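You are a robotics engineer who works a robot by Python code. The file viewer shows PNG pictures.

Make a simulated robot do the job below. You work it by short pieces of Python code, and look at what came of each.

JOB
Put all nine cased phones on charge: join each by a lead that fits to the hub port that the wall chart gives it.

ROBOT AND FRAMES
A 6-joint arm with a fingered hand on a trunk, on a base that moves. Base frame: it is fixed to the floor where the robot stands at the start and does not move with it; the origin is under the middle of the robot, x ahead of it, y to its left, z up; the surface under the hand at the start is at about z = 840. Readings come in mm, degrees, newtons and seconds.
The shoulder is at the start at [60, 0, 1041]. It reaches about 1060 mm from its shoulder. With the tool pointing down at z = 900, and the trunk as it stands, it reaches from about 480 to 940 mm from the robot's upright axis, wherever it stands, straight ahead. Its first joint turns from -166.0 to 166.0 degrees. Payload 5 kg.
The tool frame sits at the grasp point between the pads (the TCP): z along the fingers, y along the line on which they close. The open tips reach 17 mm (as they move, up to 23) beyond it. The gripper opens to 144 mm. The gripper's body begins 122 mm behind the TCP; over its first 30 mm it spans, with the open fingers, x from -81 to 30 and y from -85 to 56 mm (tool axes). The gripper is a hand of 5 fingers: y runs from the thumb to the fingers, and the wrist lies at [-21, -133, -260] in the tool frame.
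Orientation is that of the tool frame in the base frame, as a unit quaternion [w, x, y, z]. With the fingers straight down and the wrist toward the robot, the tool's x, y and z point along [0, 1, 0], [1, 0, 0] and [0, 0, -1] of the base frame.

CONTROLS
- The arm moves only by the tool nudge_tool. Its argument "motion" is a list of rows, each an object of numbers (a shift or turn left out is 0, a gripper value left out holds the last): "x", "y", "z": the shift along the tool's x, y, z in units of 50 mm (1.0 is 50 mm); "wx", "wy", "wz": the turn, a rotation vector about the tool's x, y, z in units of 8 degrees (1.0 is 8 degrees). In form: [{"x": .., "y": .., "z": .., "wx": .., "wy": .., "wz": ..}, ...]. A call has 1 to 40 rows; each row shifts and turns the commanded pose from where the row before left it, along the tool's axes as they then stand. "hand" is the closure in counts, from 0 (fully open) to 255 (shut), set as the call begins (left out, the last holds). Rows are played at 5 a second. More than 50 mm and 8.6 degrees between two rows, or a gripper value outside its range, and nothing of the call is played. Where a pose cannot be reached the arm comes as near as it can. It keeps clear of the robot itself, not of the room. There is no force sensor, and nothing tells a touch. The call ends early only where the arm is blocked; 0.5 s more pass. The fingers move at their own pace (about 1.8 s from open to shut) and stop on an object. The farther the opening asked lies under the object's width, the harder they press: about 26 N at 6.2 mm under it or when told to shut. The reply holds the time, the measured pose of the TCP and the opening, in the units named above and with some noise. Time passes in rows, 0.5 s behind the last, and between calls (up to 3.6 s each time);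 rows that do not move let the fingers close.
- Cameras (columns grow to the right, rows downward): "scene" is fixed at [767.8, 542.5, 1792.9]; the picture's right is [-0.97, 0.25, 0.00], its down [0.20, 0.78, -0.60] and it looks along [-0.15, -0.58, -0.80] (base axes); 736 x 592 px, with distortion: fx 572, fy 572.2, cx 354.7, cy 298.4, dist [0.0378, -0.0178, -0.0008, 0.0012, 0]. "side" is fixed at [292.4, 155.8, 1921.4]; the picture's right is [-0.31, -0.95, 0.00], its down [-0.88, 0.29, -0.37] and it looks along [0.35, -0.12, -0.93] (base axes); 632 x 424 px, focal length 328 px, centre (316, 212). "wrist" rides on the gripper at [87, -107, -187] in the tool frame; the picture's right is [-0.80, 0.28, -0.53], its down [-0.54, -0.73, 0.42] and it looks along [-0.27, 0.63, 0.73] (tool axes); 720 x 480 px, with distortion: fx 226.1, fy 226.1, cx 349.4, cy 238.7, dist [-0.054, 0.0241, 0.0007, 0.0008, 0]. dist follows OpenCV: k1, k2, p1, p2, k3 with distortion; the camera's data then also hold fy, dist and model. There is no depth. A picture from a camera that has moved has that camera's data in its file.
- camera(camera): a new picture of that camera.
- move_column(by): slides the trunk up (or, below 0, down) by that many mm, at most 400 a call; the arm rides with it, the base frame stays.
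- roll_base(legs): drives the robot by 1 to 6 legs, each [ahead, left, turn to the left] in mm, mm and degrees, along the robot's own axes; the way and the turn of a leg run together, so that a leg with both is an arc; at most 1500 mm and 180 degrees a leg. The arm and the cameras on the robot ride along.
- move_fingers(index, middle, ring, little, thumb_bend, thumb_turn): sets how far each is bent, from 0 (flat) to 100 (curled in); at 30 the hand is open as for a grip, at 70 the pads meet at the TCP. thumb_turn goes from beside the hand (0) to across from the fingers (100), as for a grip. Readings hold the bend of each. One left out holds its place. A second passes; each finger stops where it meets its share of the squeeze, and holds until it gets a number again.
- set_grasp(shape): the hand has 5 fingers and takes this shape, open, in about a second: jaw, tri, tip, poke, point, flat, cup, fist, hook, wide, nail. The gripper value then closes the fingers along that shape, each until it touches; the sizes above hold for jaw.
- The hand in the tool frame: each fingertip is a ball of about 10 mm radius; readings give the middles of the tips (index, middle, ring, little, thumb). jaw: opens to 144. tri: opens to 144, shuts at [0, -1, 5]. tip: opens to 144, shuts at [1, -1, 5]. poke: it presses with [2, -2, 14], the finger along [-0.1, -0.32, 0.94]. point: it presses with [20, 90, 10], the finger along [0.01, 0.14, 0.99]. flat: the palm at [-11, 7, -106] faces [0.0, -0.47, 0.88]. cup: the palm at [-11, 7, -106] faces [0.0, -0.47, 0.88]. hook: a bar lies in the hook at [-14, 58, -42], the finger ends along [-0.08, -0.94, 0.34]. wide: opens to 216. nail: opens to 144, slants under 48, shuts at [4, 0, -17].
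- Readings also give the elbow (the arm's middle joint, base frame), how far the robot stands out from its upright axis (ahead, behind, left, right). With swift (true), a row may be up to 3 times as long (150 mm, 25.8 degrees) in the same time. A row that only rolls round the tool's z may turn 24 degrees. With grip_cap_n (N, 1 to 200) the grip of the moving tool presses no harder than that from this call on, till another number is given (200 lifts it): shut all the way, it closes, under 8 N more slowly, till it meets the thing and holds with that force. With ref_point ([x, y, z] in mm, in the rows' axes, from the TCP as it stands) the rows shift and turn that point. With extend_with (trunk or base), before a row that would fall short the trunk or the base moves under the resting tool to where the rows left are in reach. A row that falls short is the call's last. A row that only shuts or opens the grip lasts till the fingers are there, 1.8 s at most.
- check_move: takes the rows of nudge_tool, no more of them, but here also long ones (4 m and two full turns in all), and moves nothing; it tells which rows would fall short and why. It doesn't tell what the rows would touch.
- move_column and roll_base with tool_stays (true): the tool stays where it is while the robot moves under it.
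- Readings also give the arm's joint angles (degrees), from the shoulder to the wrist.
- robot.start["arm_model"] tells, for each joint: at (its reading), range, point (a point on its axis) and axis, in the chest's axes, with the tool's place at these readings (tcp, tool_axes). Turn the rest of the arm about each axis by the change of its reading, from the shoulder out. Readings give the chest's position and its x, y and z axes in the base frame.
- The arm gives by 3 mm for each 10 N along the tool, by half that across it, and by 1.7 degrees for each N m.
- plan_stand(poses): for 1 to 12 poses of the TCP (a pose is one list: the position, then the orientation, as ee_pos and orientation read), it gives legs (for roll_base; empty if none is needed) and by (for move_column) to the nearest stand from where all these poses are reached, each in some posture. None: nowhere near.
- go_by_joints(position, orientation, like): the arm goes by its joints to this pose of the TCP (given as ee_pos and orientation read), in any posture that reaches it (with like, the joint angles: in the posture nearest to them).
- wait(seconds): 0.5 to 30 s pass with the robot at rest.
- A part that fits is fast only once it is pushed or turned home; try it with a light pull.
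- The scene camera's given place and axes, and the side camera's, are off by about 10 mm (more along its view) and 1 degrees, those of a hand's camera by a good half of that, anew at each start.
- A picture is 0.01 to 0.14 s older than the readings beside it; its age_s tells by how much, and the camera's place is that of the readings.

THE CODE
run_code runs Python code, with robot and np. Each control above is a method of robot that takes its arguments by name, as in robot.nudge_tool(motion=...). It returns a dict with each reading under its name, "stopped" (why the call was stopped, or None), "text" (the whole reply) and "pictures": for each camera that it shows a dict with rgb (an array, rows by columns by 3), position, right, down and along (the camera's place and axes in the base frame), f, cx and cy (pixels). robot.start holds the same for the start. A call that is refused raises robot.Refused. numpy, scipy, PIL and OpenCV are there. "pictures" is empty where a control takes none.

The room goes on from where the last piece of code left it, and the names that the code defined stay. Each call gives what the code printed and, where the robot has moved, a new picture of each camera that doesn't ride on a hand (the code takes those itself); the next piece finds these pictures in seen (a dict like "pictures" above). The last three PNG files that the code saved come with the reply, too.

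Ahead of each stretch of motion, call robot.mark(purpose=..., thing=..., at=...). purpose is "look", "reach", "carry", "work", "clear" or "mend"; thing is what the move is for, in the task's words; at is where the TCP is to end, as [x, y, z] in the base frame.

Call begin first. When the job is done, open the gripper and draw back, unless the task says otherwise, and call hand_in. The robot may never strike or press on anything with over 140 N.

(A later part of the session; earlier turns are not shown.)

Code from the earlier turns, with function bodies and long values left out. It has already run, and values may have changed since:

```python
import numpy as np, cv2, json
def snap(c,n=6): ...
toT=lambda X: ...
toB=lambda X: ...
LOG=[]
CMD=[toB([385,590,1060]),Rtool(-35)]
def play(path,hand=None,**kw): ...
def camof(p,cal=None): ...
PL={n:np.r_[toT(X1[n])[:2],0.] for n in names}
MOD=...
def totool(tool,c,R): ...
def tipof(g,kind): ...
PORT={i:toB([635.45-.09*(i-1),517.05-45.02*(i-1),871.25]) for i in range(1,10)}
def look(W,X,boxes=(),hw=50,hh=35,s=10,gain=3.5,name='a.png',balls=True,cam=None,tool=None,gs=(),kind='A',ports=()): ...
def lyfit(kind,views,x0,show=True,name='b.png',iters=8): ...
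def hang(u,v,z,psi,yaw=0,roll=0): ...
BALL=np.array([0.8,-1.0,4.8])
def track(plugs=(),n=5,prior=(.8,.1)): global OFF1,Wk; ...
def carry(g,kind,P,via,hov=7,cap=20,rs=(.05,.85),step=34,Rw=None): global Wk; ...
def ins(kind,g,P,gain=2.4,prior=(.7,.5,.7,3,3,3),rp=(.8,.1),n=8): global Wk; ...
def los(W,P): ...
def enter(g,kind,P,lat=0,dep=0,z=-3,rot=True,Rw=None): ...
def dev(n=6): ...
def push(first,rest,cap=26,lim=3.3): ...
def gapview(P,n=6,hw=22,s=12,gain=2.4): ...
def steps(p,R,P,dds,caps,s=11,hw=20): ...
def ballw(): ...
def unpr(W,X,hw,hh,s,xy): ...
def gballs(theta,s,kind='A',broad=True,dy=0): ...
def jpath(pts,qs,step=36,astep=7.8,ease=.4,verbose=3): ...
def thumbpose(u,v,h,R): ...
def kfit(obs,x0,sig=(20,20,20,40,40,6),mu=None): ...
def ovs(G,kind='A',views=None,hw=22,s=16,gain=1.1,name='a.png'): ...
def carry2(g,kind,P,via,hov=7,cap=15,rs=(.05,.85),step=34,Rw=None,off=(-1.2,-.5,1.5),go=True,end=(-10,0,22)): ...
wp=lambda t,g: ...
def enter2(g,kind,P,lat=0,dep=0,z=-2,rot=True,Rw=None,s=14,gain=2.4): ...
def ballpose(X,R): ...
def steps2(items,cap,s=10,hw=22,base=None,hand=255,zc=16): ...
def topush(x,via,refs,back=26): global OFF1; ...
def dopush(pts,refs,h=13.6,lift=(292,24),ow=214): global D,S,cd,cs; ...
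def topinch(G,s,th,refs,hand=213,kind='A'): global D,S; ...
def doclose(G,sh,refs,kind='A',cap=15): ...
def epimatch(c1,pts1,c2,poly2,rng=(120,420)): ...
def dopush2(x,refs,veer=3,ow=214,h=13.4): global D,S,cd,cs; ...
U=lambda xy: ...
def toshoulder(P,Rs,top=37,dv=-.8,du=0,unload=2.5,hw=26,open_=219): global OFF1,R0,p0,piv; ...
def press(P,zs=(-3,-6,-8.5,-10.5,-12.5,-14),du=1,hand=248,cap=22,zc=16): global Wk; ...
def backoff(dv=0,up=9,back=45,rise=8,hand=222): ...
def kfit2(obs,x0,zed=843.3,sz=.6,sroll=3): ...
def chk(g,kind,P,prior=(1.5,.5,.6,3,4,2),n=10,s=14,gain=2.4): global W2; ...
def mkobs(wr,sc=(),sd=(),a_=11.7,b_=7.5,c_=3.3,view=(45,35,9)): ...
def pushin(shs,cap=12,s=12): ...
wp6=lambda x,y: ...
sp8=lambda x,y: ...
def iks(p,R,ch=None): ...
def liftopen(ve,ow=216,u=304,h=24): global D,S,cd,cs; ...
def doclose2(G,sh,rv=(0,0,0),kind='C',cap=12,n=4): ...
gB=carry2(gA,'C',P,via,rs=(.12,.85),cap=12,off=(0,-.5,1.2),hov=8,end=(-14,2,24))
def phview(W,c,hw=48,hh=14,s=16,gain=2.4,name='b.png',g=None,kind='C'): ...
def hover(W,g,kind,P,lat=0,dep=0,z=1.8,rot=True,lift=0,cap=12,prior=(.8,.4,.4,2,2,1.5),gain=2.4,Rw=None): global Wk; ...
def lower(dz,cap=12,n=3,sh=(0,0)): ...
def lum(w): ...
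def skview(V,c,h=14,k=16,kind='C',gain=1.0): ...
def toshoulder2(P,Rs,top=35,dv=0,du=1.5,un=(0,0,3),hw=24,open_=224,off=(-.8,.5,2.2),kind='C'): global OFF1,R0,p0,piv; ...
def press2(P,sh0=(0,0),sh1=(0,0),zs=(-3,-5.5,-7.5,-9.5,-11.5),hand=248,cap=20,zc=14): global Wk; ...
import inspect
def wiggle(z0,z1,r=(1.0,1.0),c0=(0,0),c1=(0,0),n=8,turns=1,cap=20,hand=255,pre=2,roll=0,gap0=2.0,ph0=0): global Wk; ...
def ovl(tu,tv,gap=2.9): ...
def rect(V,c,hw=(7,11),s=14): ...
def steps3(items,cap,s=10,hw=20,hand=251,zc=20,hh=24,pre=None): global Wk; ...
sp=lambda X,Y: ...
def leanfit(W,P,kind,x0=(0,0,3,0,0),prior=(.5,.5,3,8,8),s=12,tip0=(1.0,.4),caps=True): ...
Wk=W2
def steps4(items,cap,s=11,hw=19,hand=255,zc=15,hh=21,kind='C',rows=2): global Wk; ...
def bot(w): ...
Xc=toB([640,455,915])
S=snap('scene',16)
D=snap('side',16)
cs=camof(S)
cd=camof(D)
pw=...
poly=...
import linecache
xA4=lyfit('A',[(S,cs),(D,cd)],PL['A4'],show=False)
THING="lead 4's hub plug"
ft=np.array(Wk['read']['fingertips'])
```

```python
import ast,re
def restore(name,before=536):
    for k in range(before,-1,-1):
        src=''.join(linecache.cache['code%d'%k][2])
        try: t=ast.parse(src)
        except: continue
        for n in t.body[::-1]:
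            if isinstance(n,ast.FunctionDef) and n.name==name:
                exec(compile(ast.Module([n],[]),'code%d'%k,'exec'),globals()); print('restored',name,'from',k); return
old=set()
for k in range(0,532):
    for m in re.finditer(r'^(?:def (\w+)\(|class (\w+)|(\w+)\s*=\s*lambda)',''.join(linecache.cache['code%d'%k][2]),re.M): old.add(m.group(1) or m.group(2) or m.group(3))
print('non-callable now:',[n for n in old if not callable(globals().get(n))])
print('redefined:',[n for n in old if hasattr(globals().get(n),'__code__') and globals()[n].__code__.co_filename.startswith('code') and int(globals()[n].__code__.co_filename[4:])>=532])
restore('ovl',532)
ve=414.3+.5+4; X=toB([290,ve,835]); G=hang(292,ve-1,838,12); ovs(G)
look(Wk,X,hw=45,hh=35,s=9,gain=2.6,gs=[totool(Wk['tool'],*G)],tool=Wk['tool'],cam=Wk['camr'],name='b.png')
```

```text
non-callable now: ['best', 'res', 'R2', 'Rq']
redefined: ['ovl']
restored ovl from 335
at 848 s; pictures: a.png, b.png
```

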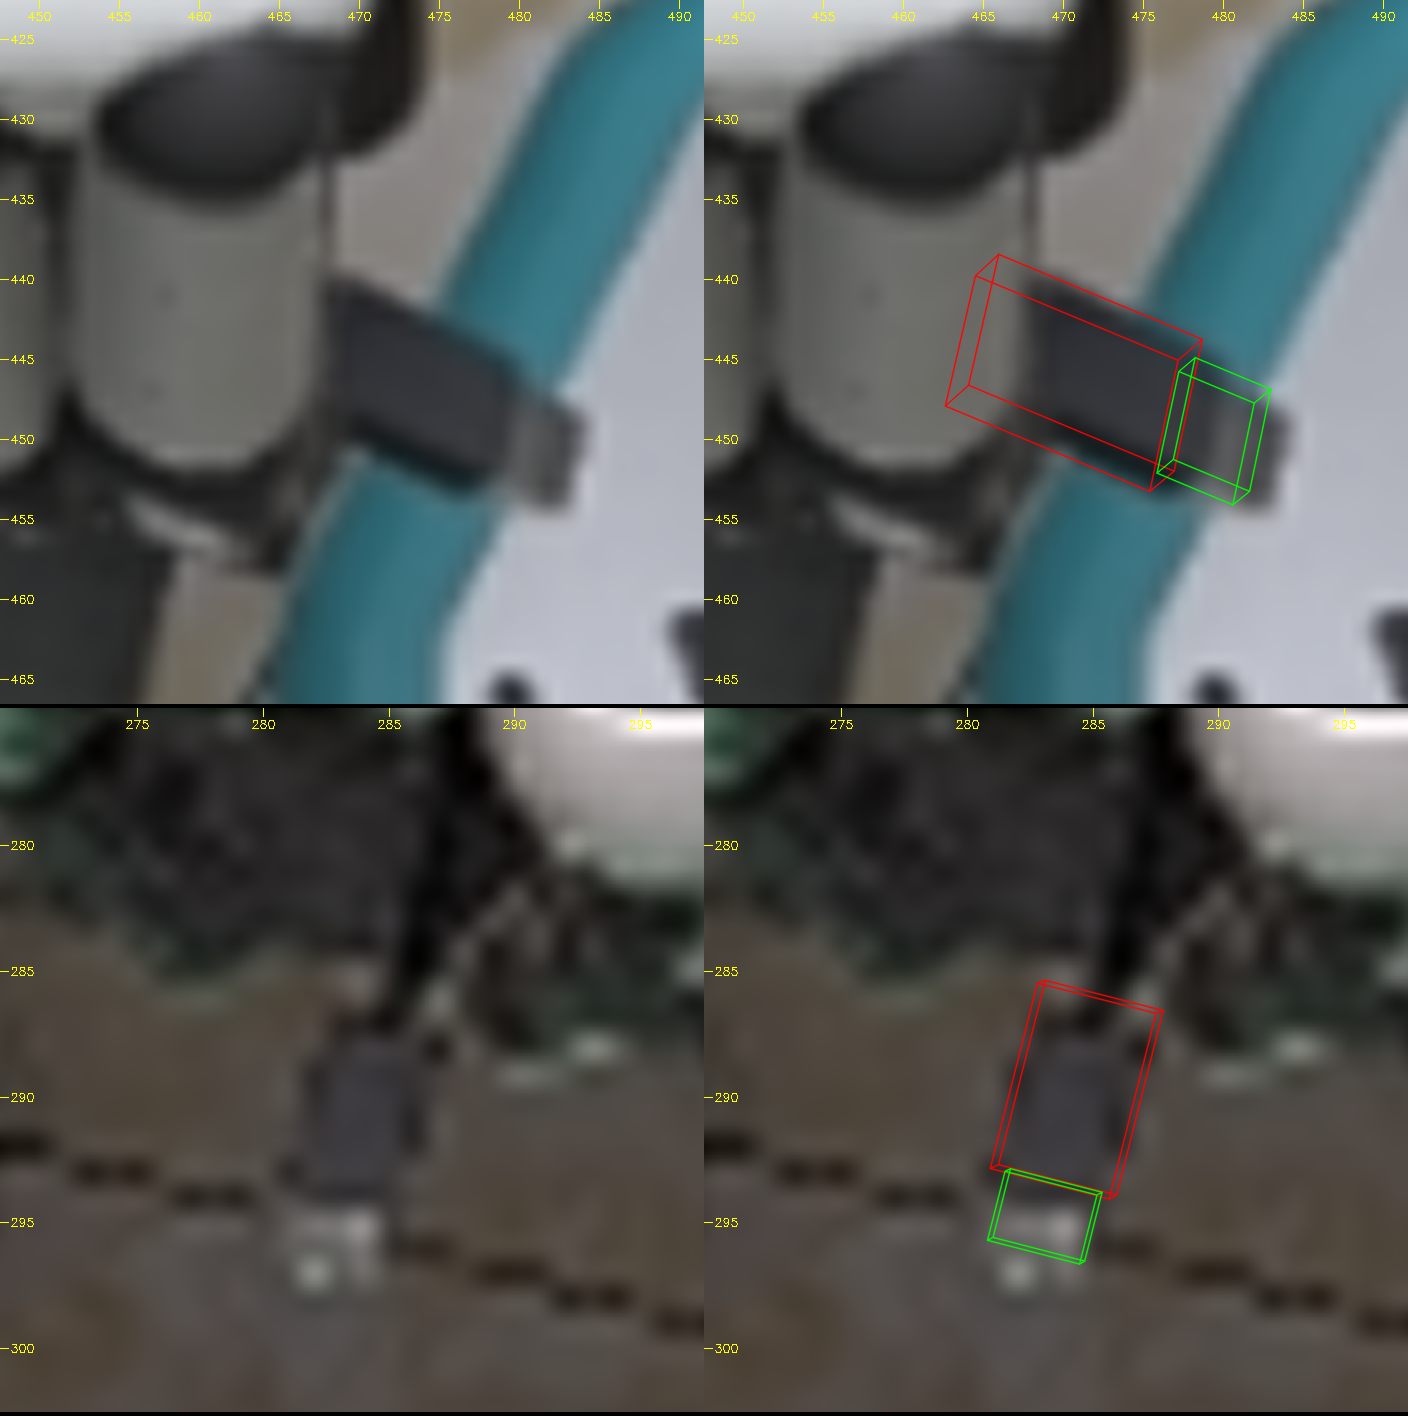

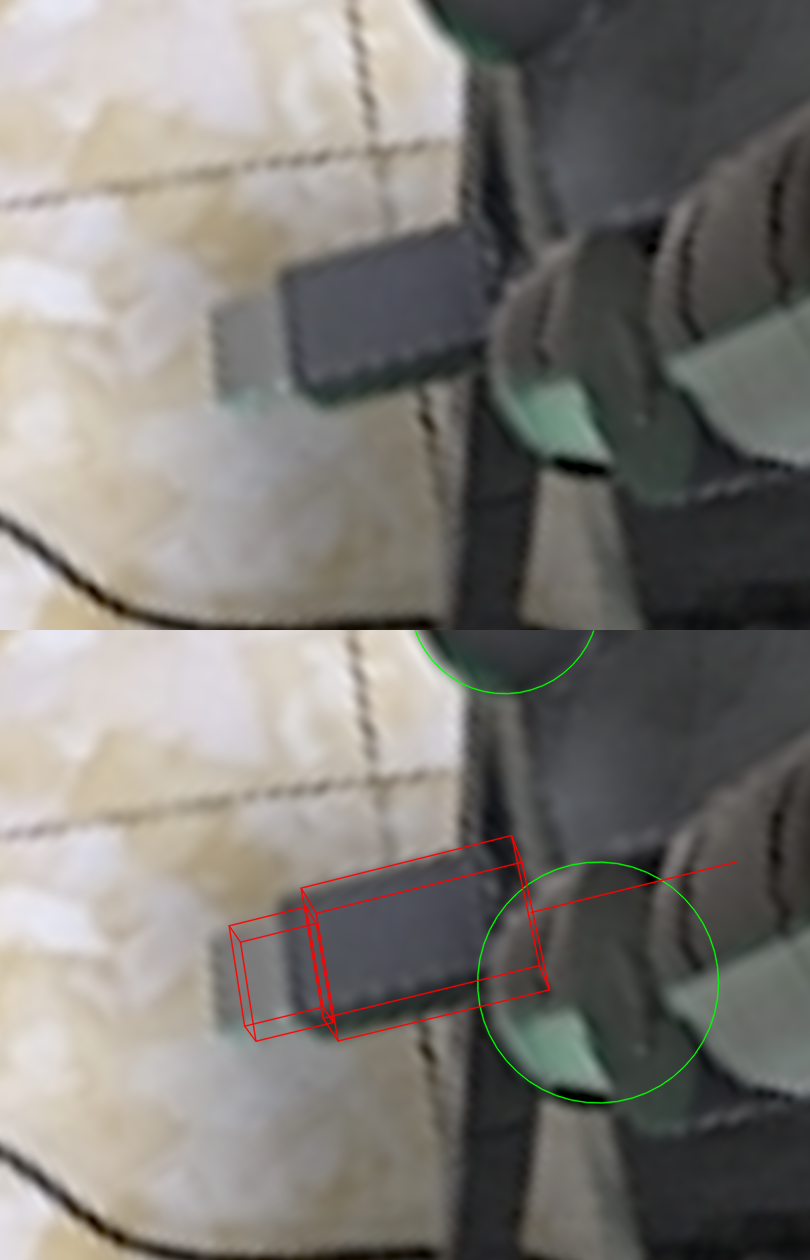

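```python
BK=dict(a_=11.0,b_=7.1,c_=3.1)
obs=mkobs(dict(tl=(280,271),tr=(303,384),cl=(478,218)),dict(tr=(479.6,445.9),tl=(477.9,453.5)),dict(cl=(282.3,287.0),cr=(286.8,288.1),tl=(280.8,293.3),tr=(285.4,294.4)),**BK)
x=kfit2(obs,[289,418,838,14,0,0]); G=hang(*x); ovs(G)
look(Wk,X,hw=45,hh=35,s=9,gain=2.6,gs=[totool(Wk['tool'],*G)],tool=Wk['tool'],cam=Wk['camr'],name='b.png')
```

```text
kfit [288.9 418.6 836.6  18.   -1.5  -0. ] res [ 0.5  0.1 -0.2 -0.  -0.5 -0.3 -0.2 -0.1 -0.3 -0.4  0.2 -0.1 -0.1 -0.1 -0.1  0.2 -0.5  0.3] [-0.  -0.2]
at 848 s; pictures: a.png, b.png
```

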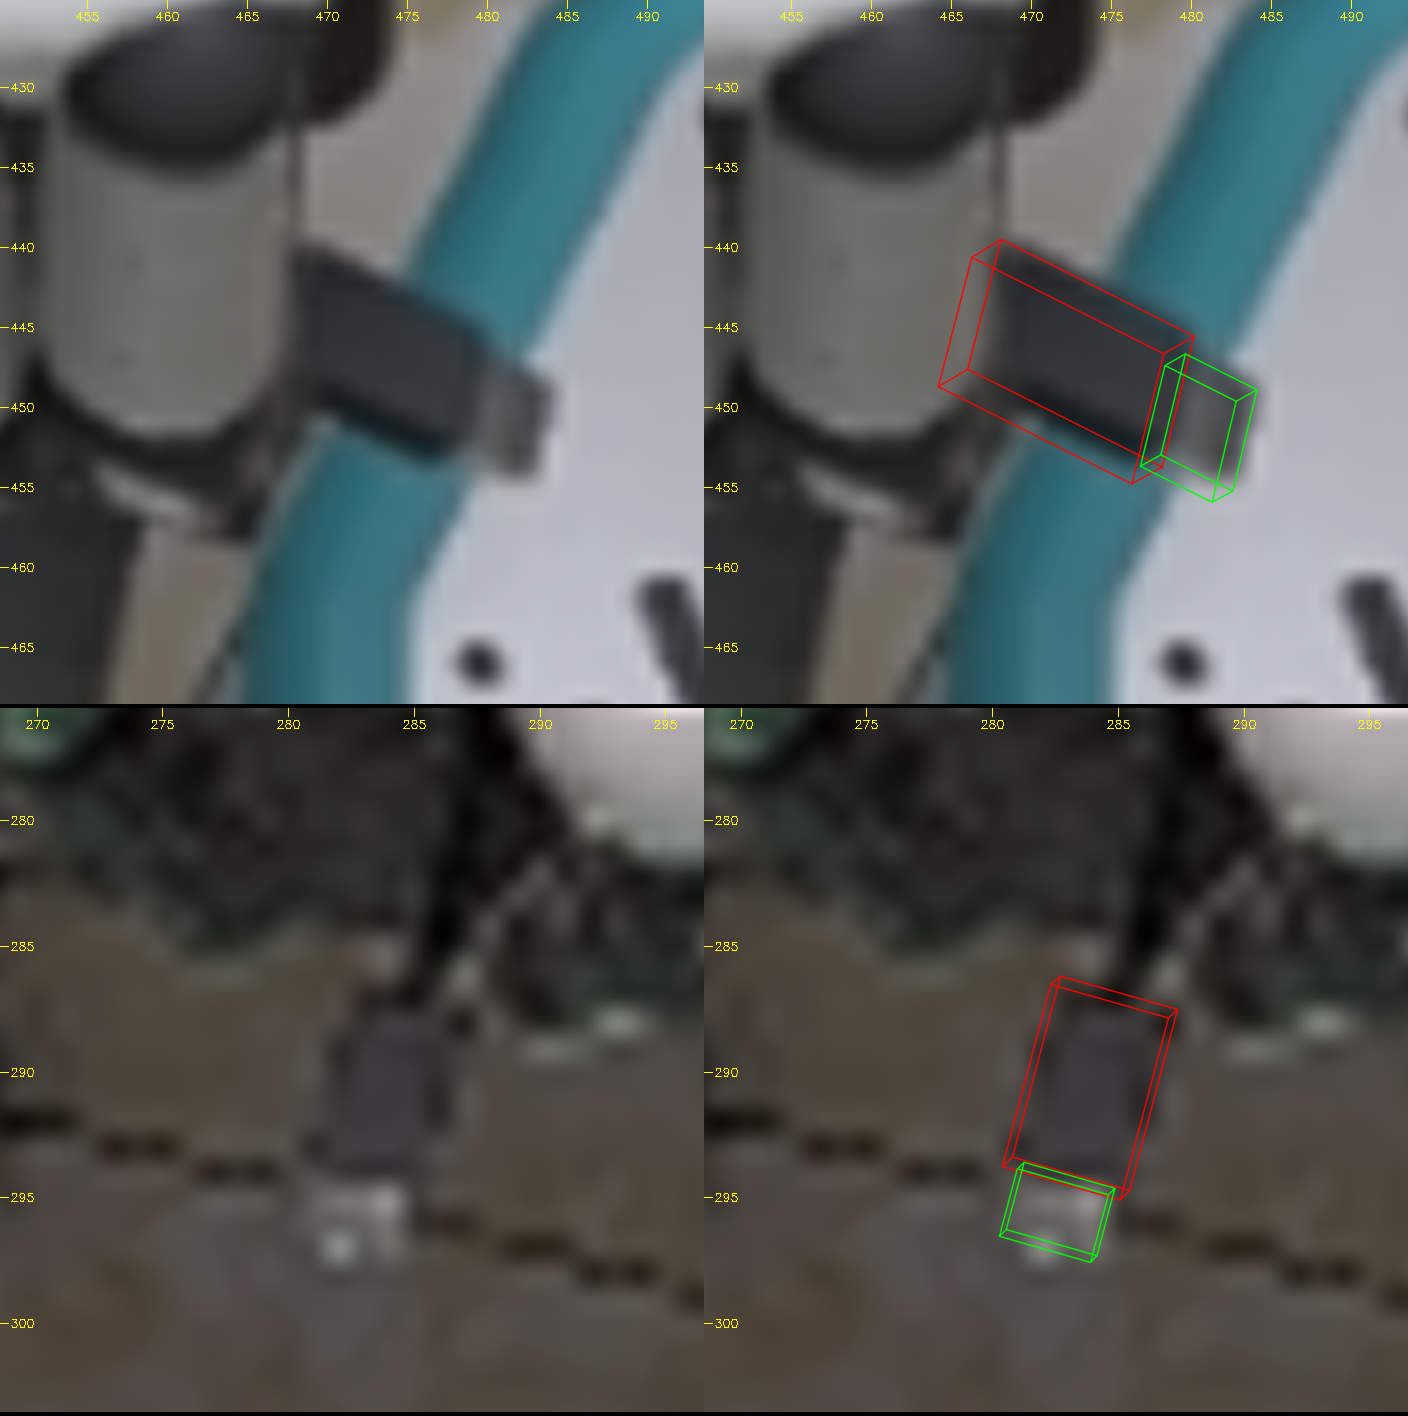

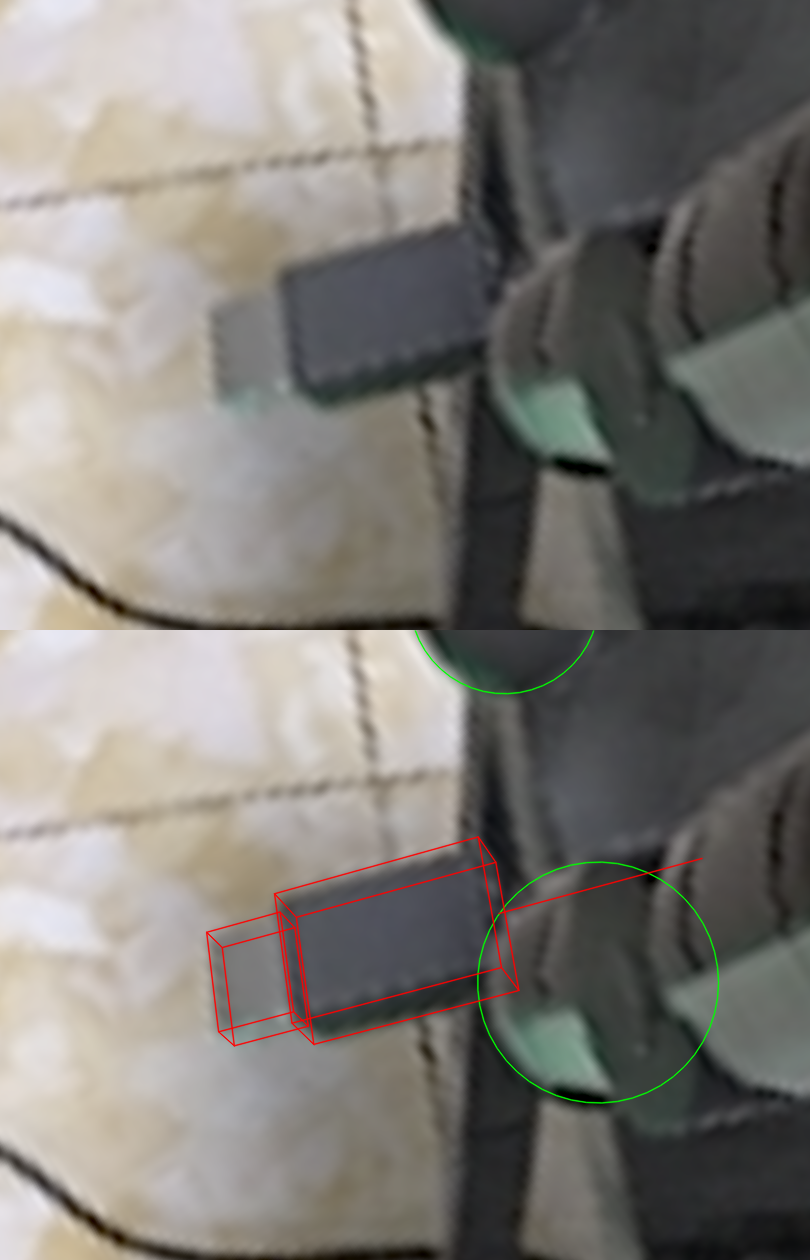

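```python
OFF1=np.array([-.9,-1.2,2.4])
topinch(G,13.0,56,[])
```

```text
[292.858 420.763 838.921] [[-0.96  0.02  0.28]
 [ 0.03  1.   -0.  ]
 [-0.28  0.01 -0.96]]
  min {'slab': 1, 'leg': 139, 'slip': 782, 'hub': 200, 'ph': 260, 'wall': 396, 'ph2': 305, 'cords': 99, 'base': 534, 'floor': 848}
   rows 6 jstep 2 smin 0.36 [  25.   29.  126. -110.  -59.   69.] [  25.   31.  127. -107.  -56.   75.] cam z 1043
t 849.4 T [292.739 419.847 840.6  ] alpha -16.4 y [0.019 1.    0.003] w 23.0 stop None q [25.0, 31.1, 0.0, 127.1, -107.4, -56.6, 70.0] chest [50.4, 202.7, 1168.2]
   n 6 cmd [292.858 420.763 838.921] meas-cmd [-0.119 -0.916  1.679] rot [0.205 0.406 0.401] tips [0.9, 21.3, 4.7] [0.6, -23.2, 4.0]
resect n 18 0 cost 17/42 d [-0.093  0.112 -0.257 -0.032 -0.036 -0.006] tool [291.742 419.44  840.638] -cmd [-1.116 -1.323  1.716] rot [0.157 0.464 0.291]
ball mid in plug [ 0.6 -0.1 -0.6]
at 849 s; pictures: scene, side, b.png, a.png
```

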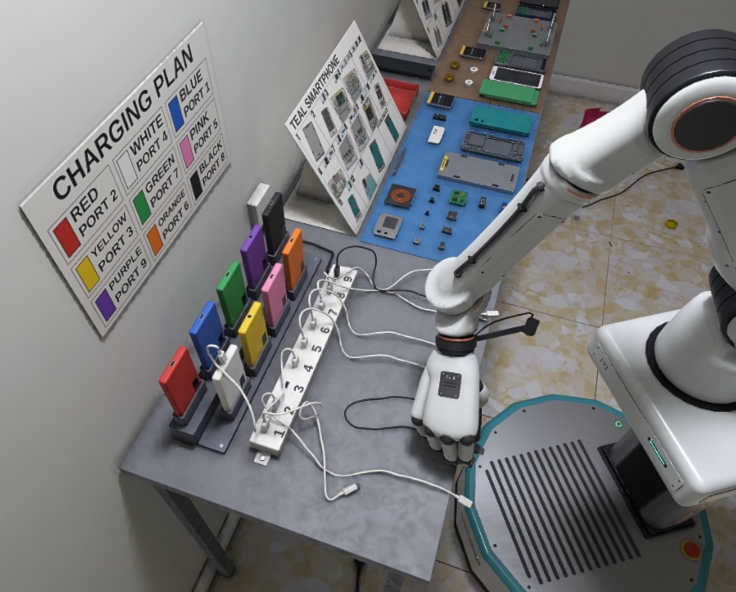

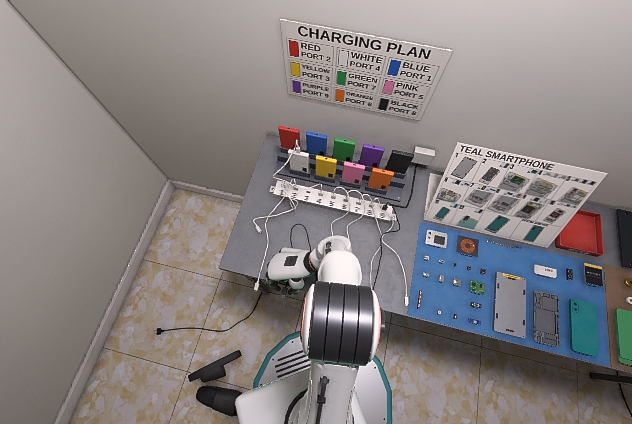

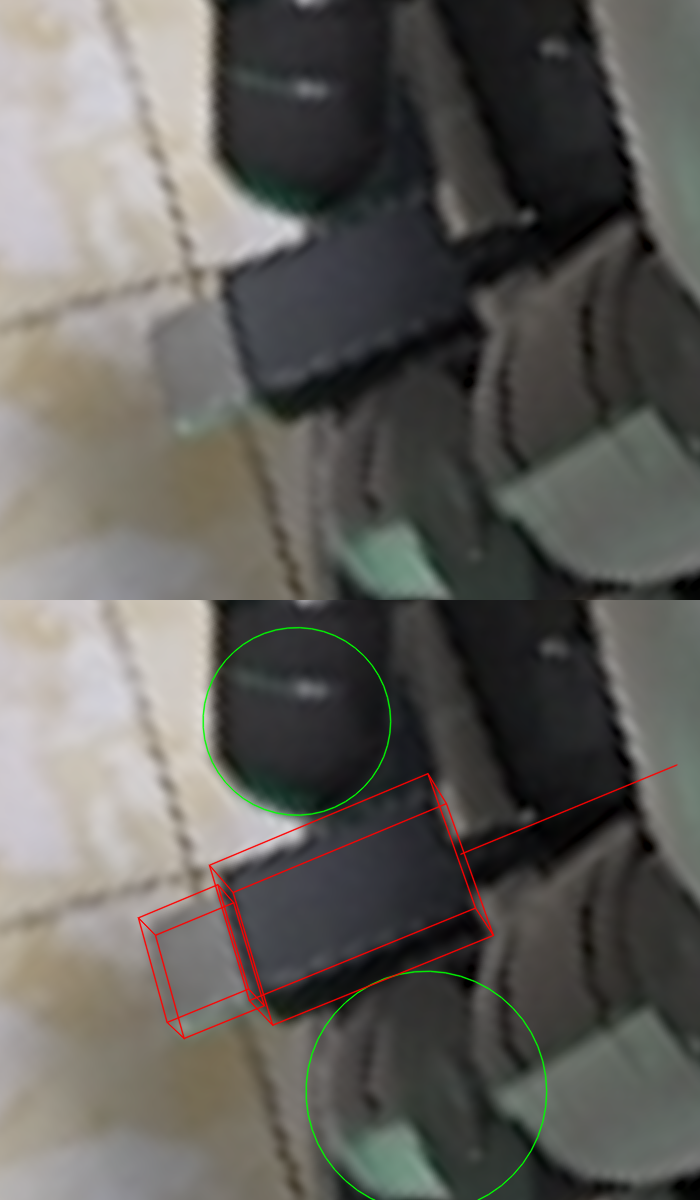

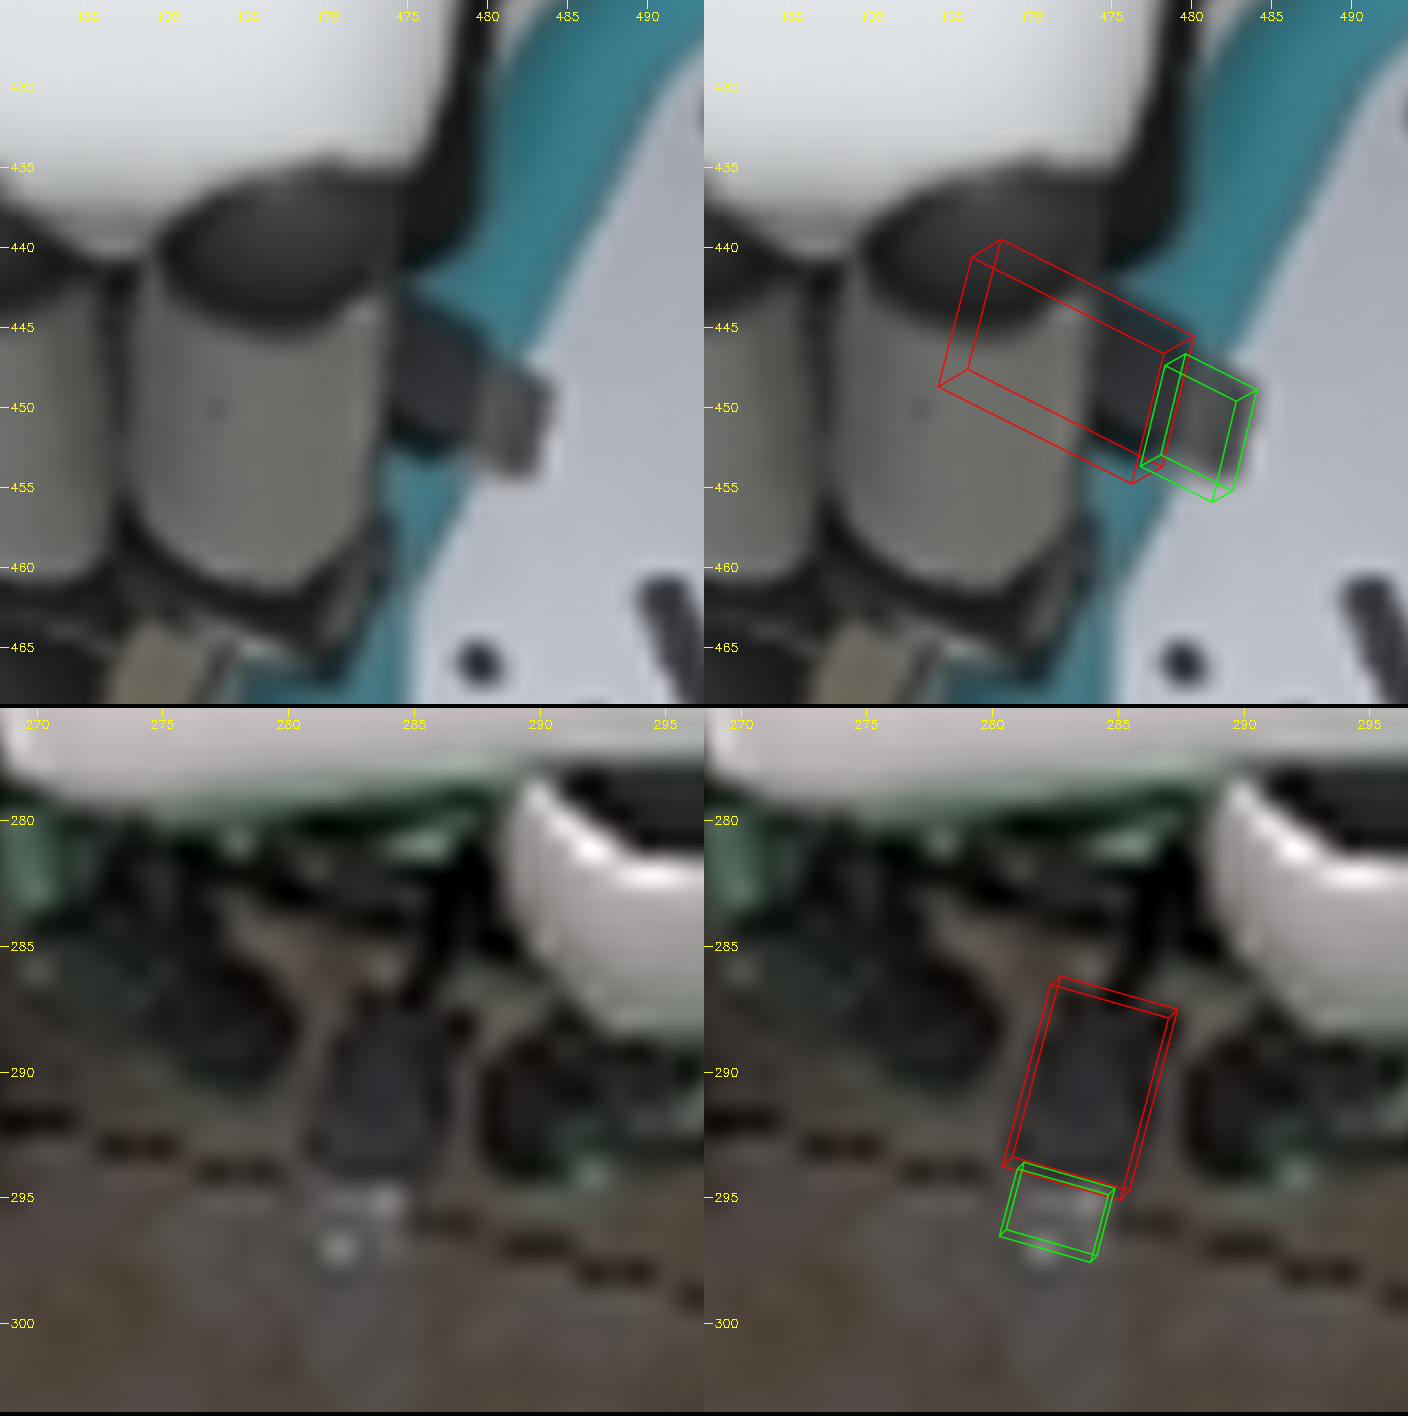

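```python
MOD['K']=np.array([11.3,7.4,3.3,1.,9.1,6.1,2.3,.4,2.1,7.])
robot.mark(purpose='reach',thing=THING,at=list(CMD[0]))
gA=doclose(G,[0.5,-0.4,0.8],[],kind='K',cap=12)
```

```text
t 850.7 T [292.793 419.763 841.4  ] alpha -16.4 y [0.019 1.    0.003] w 13.9 stop None q [25.0, 31.0, 0.0, 127.1, -107.5, -56.7, 70.1] chest [50.4, 202.7, 1168.2]
   n 4 cmd [293.358 420.363 839.721] meas-cmd [-0.565 -0.6    1.679] rot [0.205 0.406 0.401] tips [0.8, 16.1, 5.0] [0.3, -15.6, 3.7]
resect n 18 0 cost 18/42 d [ 0.018  0.06  -0.26  -0.016  0.007  0.042] tool [292.131 419.75  841.951] -cmd [-1.226 -0.613  2.23 ] rot [0.106 0.391 0.316]
hfit d [0.517 1.641 0.109 0.511 0.752 0.336] cost 1.07 tip [18.192  2.415 16.941] balls [ 0.7 13.7  0.2] [  1.8 -18.    1.2]
theta 56.358308198461266
   centre [289.432 422.249 836.883] tip [269.955 422.627 830.829] axis [95.5 -1.9 29.7] wide [  1.7 100.    0.6]
at 851 s; pictures: scene, side, a.png, b.png
```

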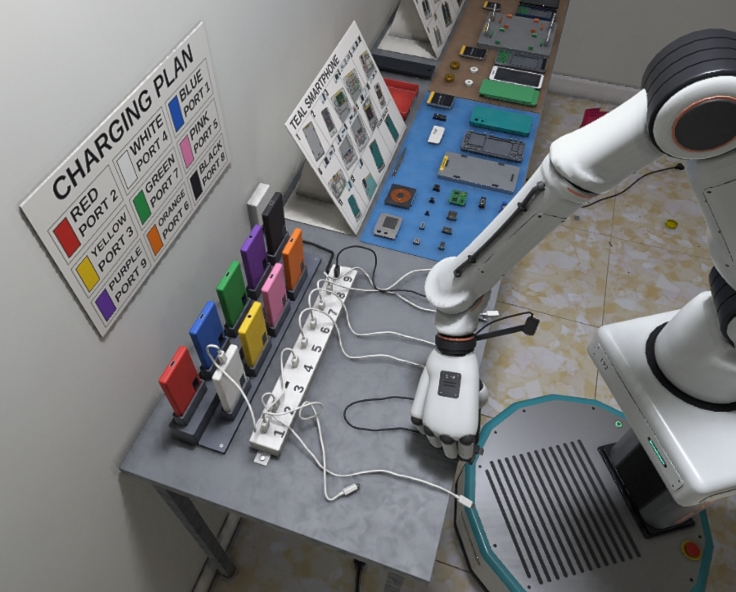

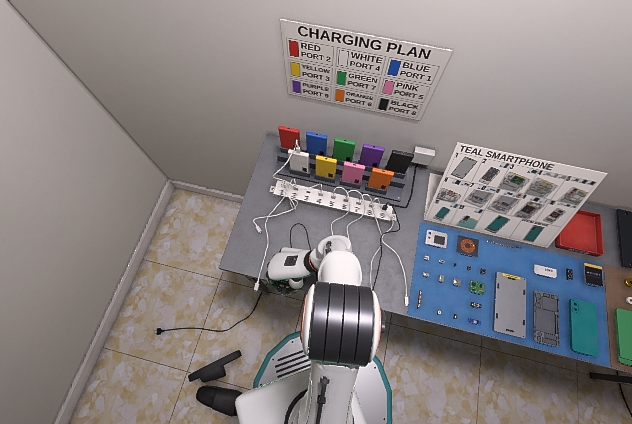

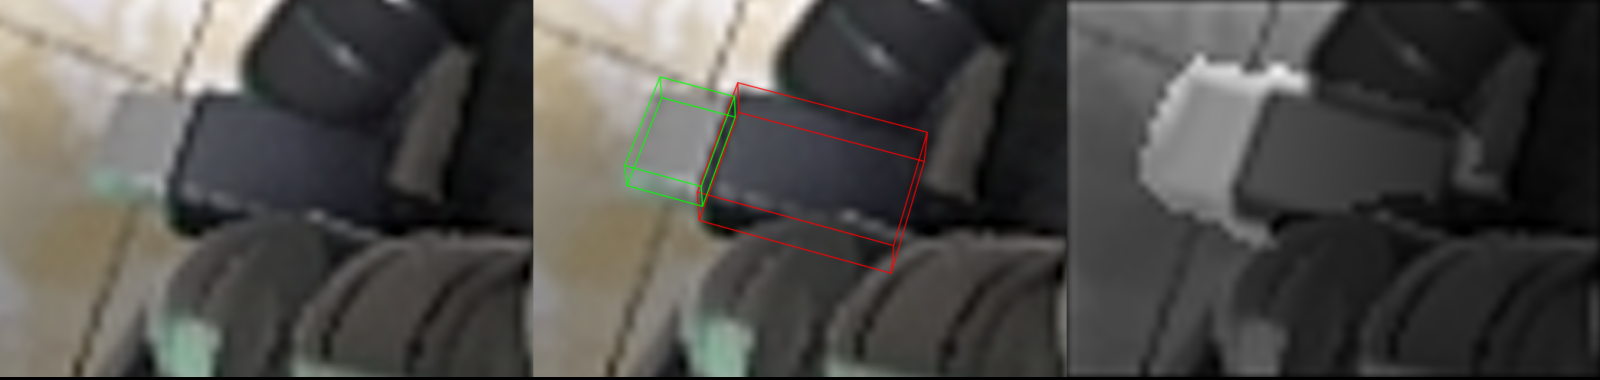

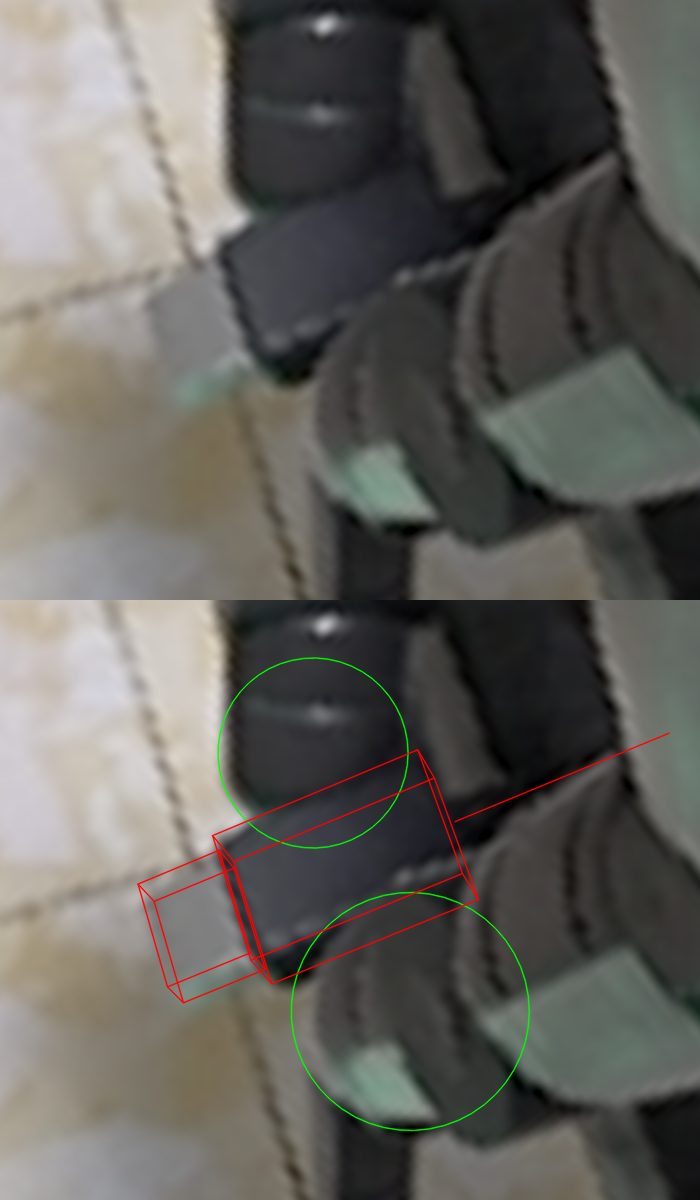

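```python
S=snap('scene',16); cs=camof(S); D=snap('side',16); cd=camof(D)
Gh=(Wk['tool'][0]+Wk['tool'][1]@gA[0],Wk['tool'][1]@gA[1]); ovs(Gh,'K',hw=15,s=22,gain=1.6)
for k in (474,489): print(k)
print([ (l['t'],l['fingertips'][0],l['fingertips'][4]) for l in LOG if l.get('t') in (731.0,755.7,701.2)])
print(gB[0] if 'gB' in globals() else None, tipof(gB,'A'))
```

```text
474
489
[(701.2, [1.2, 15.6, 4.9], [1.0, -17.3, 3.5]), (731.0, [0.6, 14.8, 4.8], [-0.7, -16.2, 3.4]), (755.7, [0.6, 14.4, 5.1], [-0.3, -16.7, 3.6])]
[1.88  0.372 6.558] [18.267  0.205 19.529]
at 851 s; pictures: a.png
```

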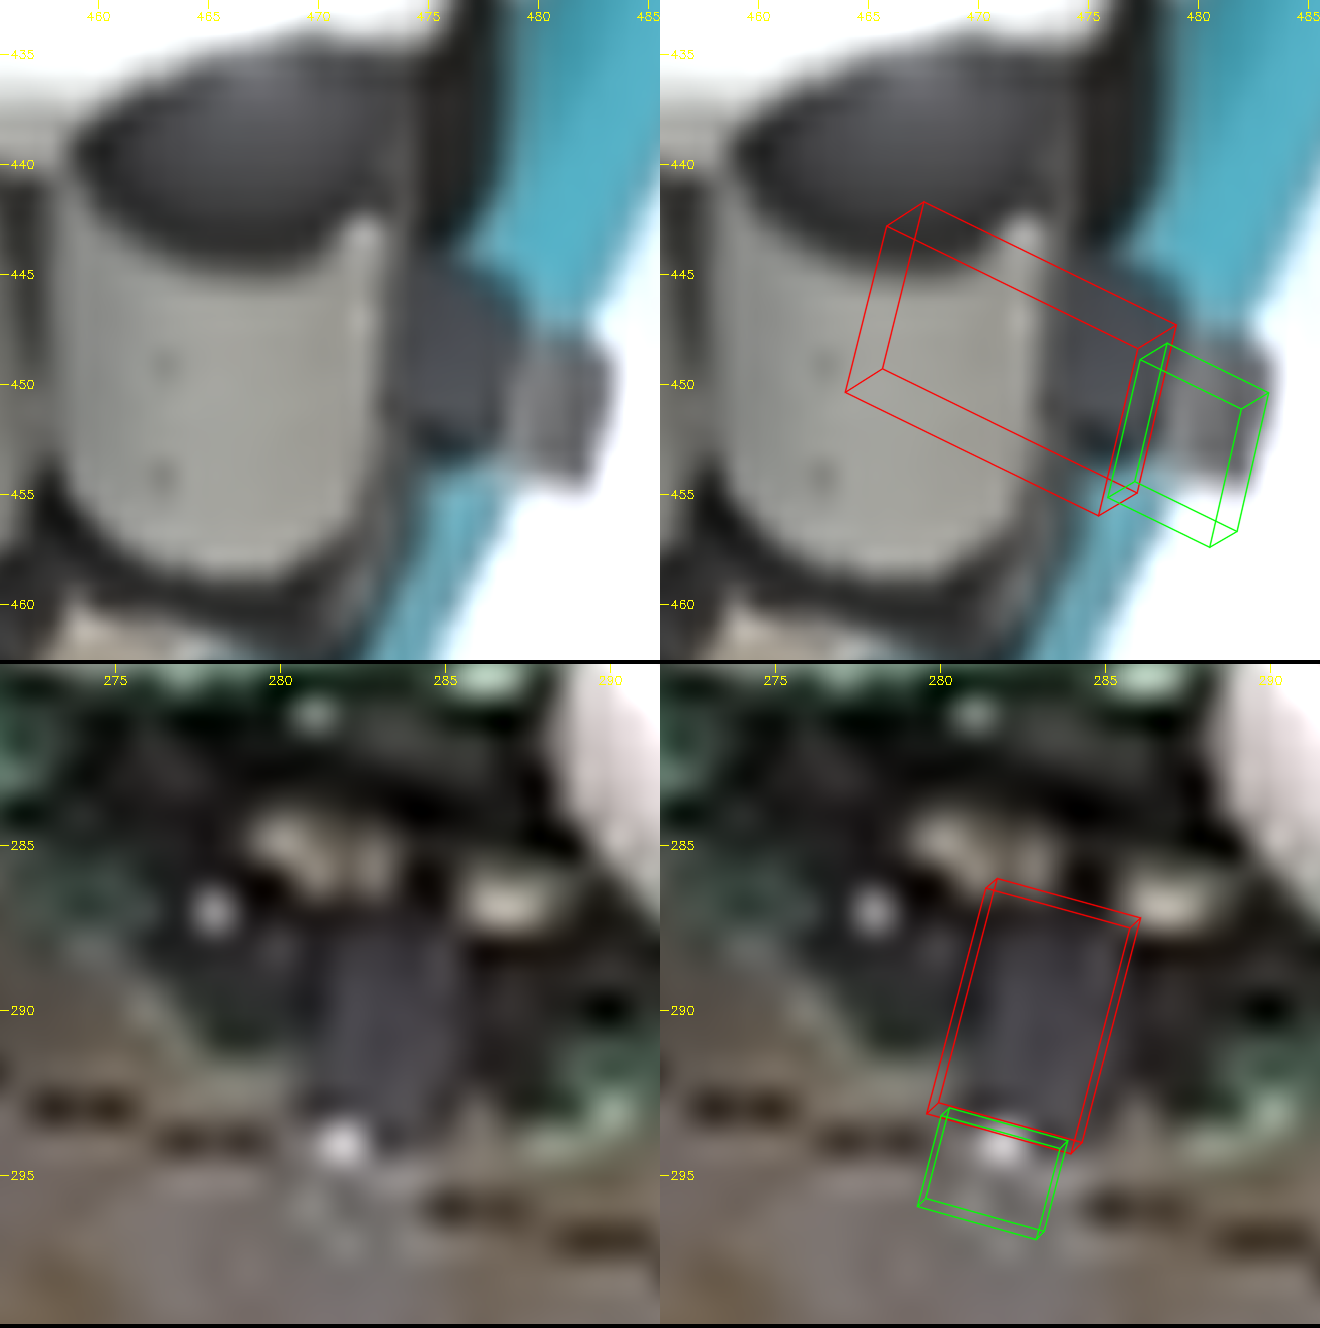

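```python
X=G[0]
obs=mkobs(dict(tl=(217,246),tr=(260,347)),dict(tr=(479.4,446.6),tl=(477.8,453.3)),dict(tl=(280.3,293.3),tr=(284.8,294.3),cl=(281.5,287),cr=(285.9,288)),view=(35,30,10),**BK)
obs+=[(Wk['camr'],np.ravel(unpr(Wk,X,35,30,10,(148,303))),(-20.2,5.9,2.2)),(Wk['camr'],np.ravel(unpr(Wk,X,35,30,10,(172,392))),(-20.2,-5.9,2.2)),(cs,np.array([483.4,449.0]),(-20.2,-5.9,2.2)),(cs,np.array([482.2,454.7]),(-20.2,5.9,2.2))]
x2=kfit2(obs,x,sz=10,sroll=5); G2=hang(*x2); g2=totool(Wk['tool'],*G2); ft=np.array(Wk['read']['fingertips'])
print(g2[0],(g2[1].T@(ft[0]-g2[0])).round(1),(g2[1].T@(ft[4]-g2[0])).round(1))
ovs(G2,'K',hw=15,s=22,gain=1.6)
look(Wk,X,hw=35,hh=30,s=10,gain=3.2,gs=[g2],tool=Wk['tool'],cam=Wk['camr'],name='b.png',kind='K')
```

```text
kfit [289.1 421.  840.4  22.3   2.4  -5.9] res [ 0.1 -0.2 -0.9  0.5 -0.1 -0.8 -0.2  0.2 -0.2 -0.1 -0.5 -0.  -0.1 -0.4 -0.3 -0.4  0.  -0.5  0.2  0.3 -0.  -0.3 -0.2  0.4] [-1.2  0.5]
[2.511 1.138 2.377] [ 0.6 15.2 -1.9] [ -0.1 -16.5  -3.8]
at 851 s; pictures: a.png, b.png
```

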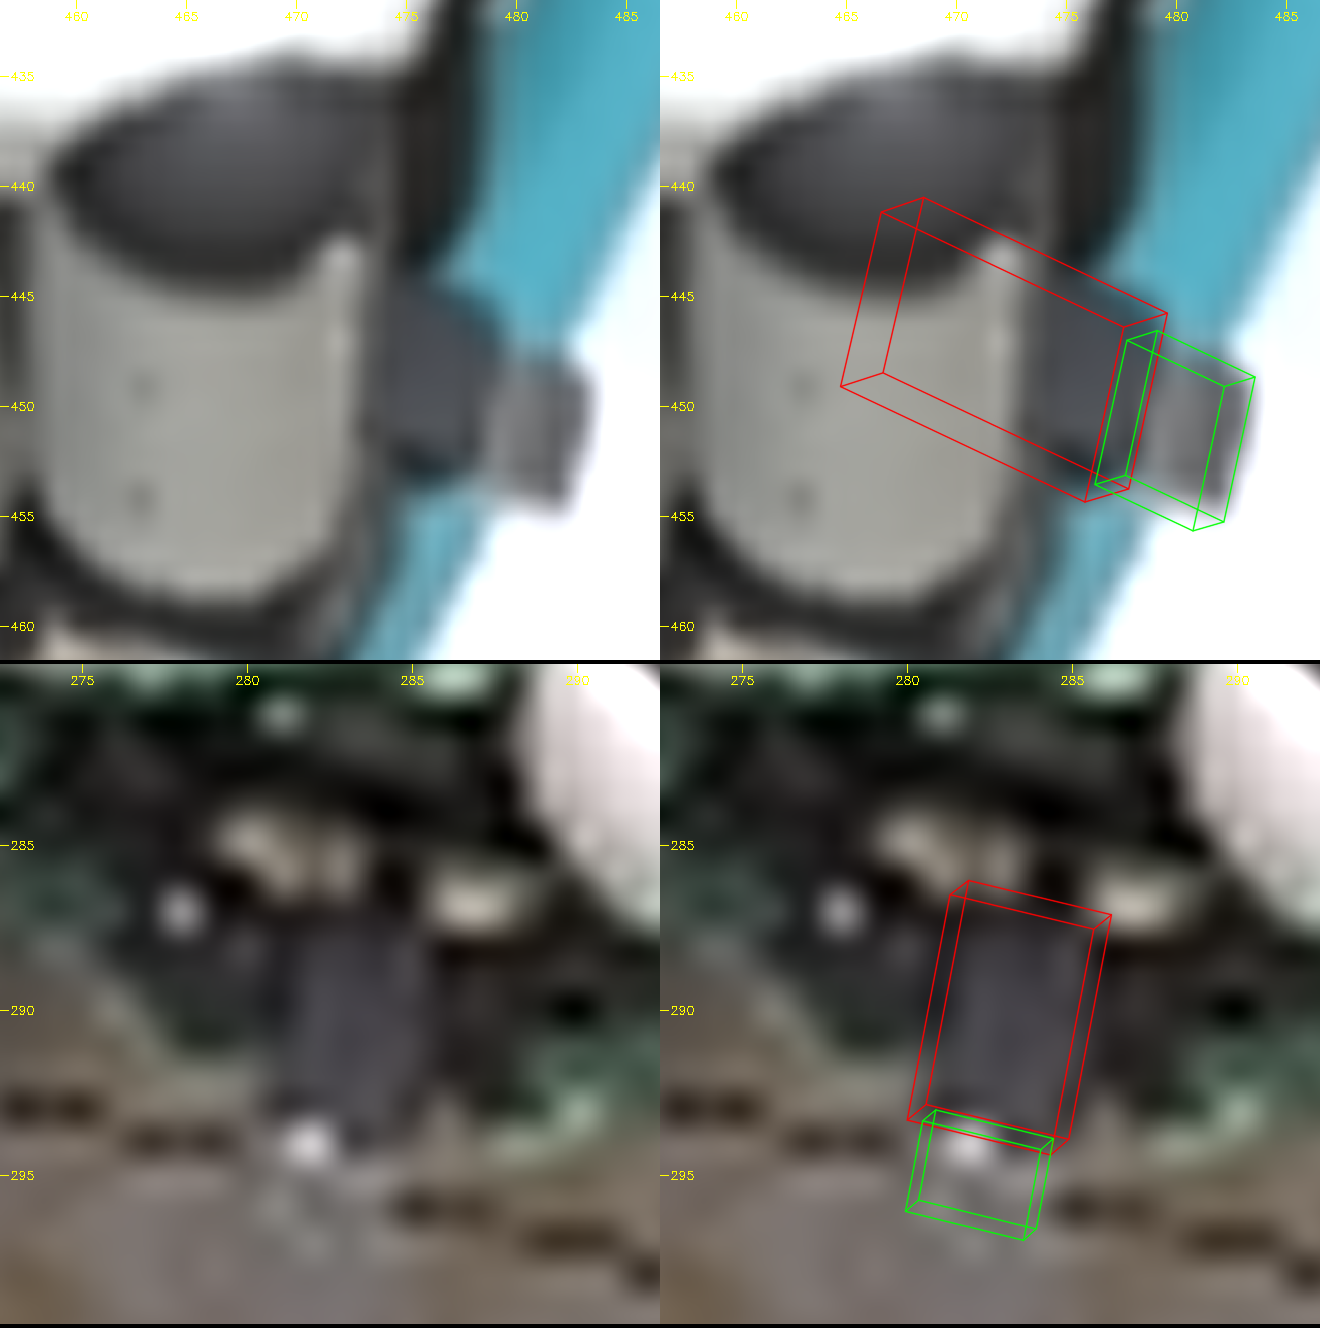

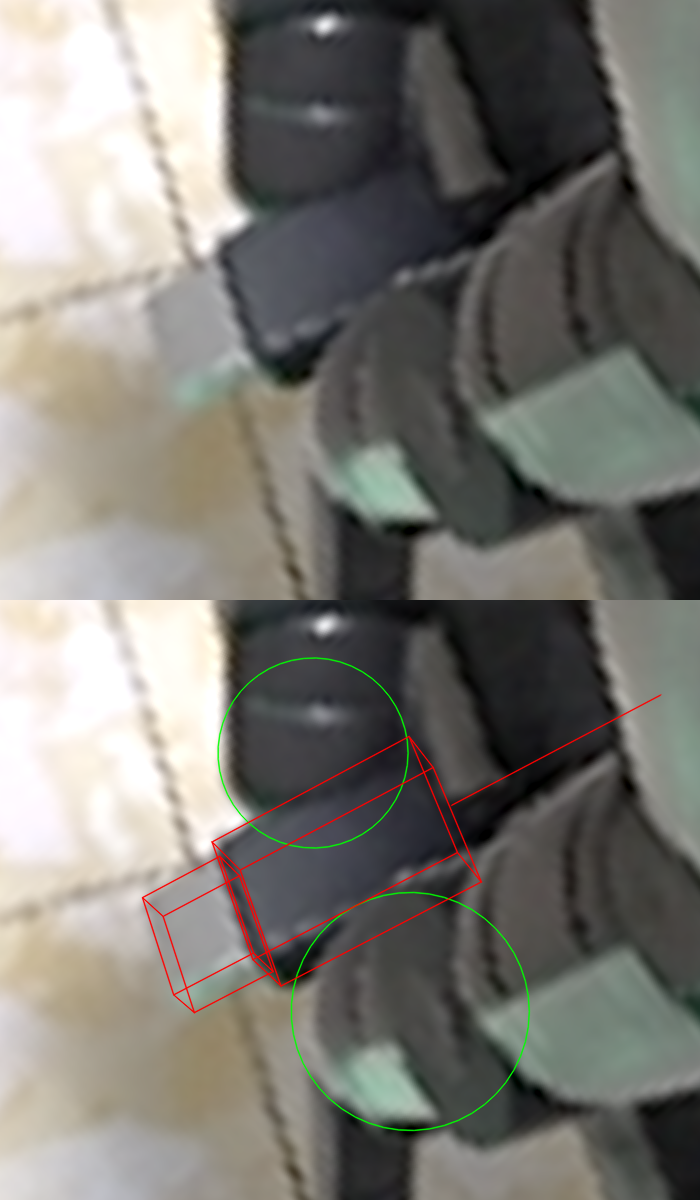

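```python
e=(CMD[0]+toB([0.6,0,2.0]),CMD[1])
robot.mark(purpose='mend',thing=THING,at=list(e[0]))
play([(CMD[0].copy(),CMD[1].copy()),e,e],hand=215)
track(n=10); S=snap('scene',12); cs=camof(S); D=snap('side',12); cd=camof(D)
print('ball mid in plug',(G[1].T@(Wk['tool'][0]+Wk['tool'][1]@BALL-G[0])).round(1))
look(Wk,X,hw=35,hh=30,s=10,gain=3.0,gs=[totool(Wk['tool'],*G)],tool=Wk['tool'],cam=Wk['camr'],name='b.png',kind='K')
ovs(G,'K',hw=15,s=22,gain=1.3)
```

```text
t 852.3 T [294.394 421.155 844.   ] alpha -16.4 y [0.019 1.    0.003] w 23.9 stop None q [25.0, 30.7, 0.0, 127.0, -107.7, -56.9, 70.6] chest [50.4, 202.7, 1168.2]
   n 3 cmd [293.958 420.363 841.721] meas-cmd [0.436 0.792 2.279] rot [0.205 0.406 0.401] tips [0.6, 21.5, 4.9] [0.2, -23.4, 3.4]
resect n 18 0 cost 19/42 d [ 0.119  0.206 -0.196 -0.107  0.059  0.047] tool [292.386 419.549 844.395] -cmd [-1.572 -0.814  2.674] rot [0.122 0.362 0.333]
ball mid in plug [ 2.3 -0.   2.8]
at 852 s; pictures: scene, side, b.png, a.png
```

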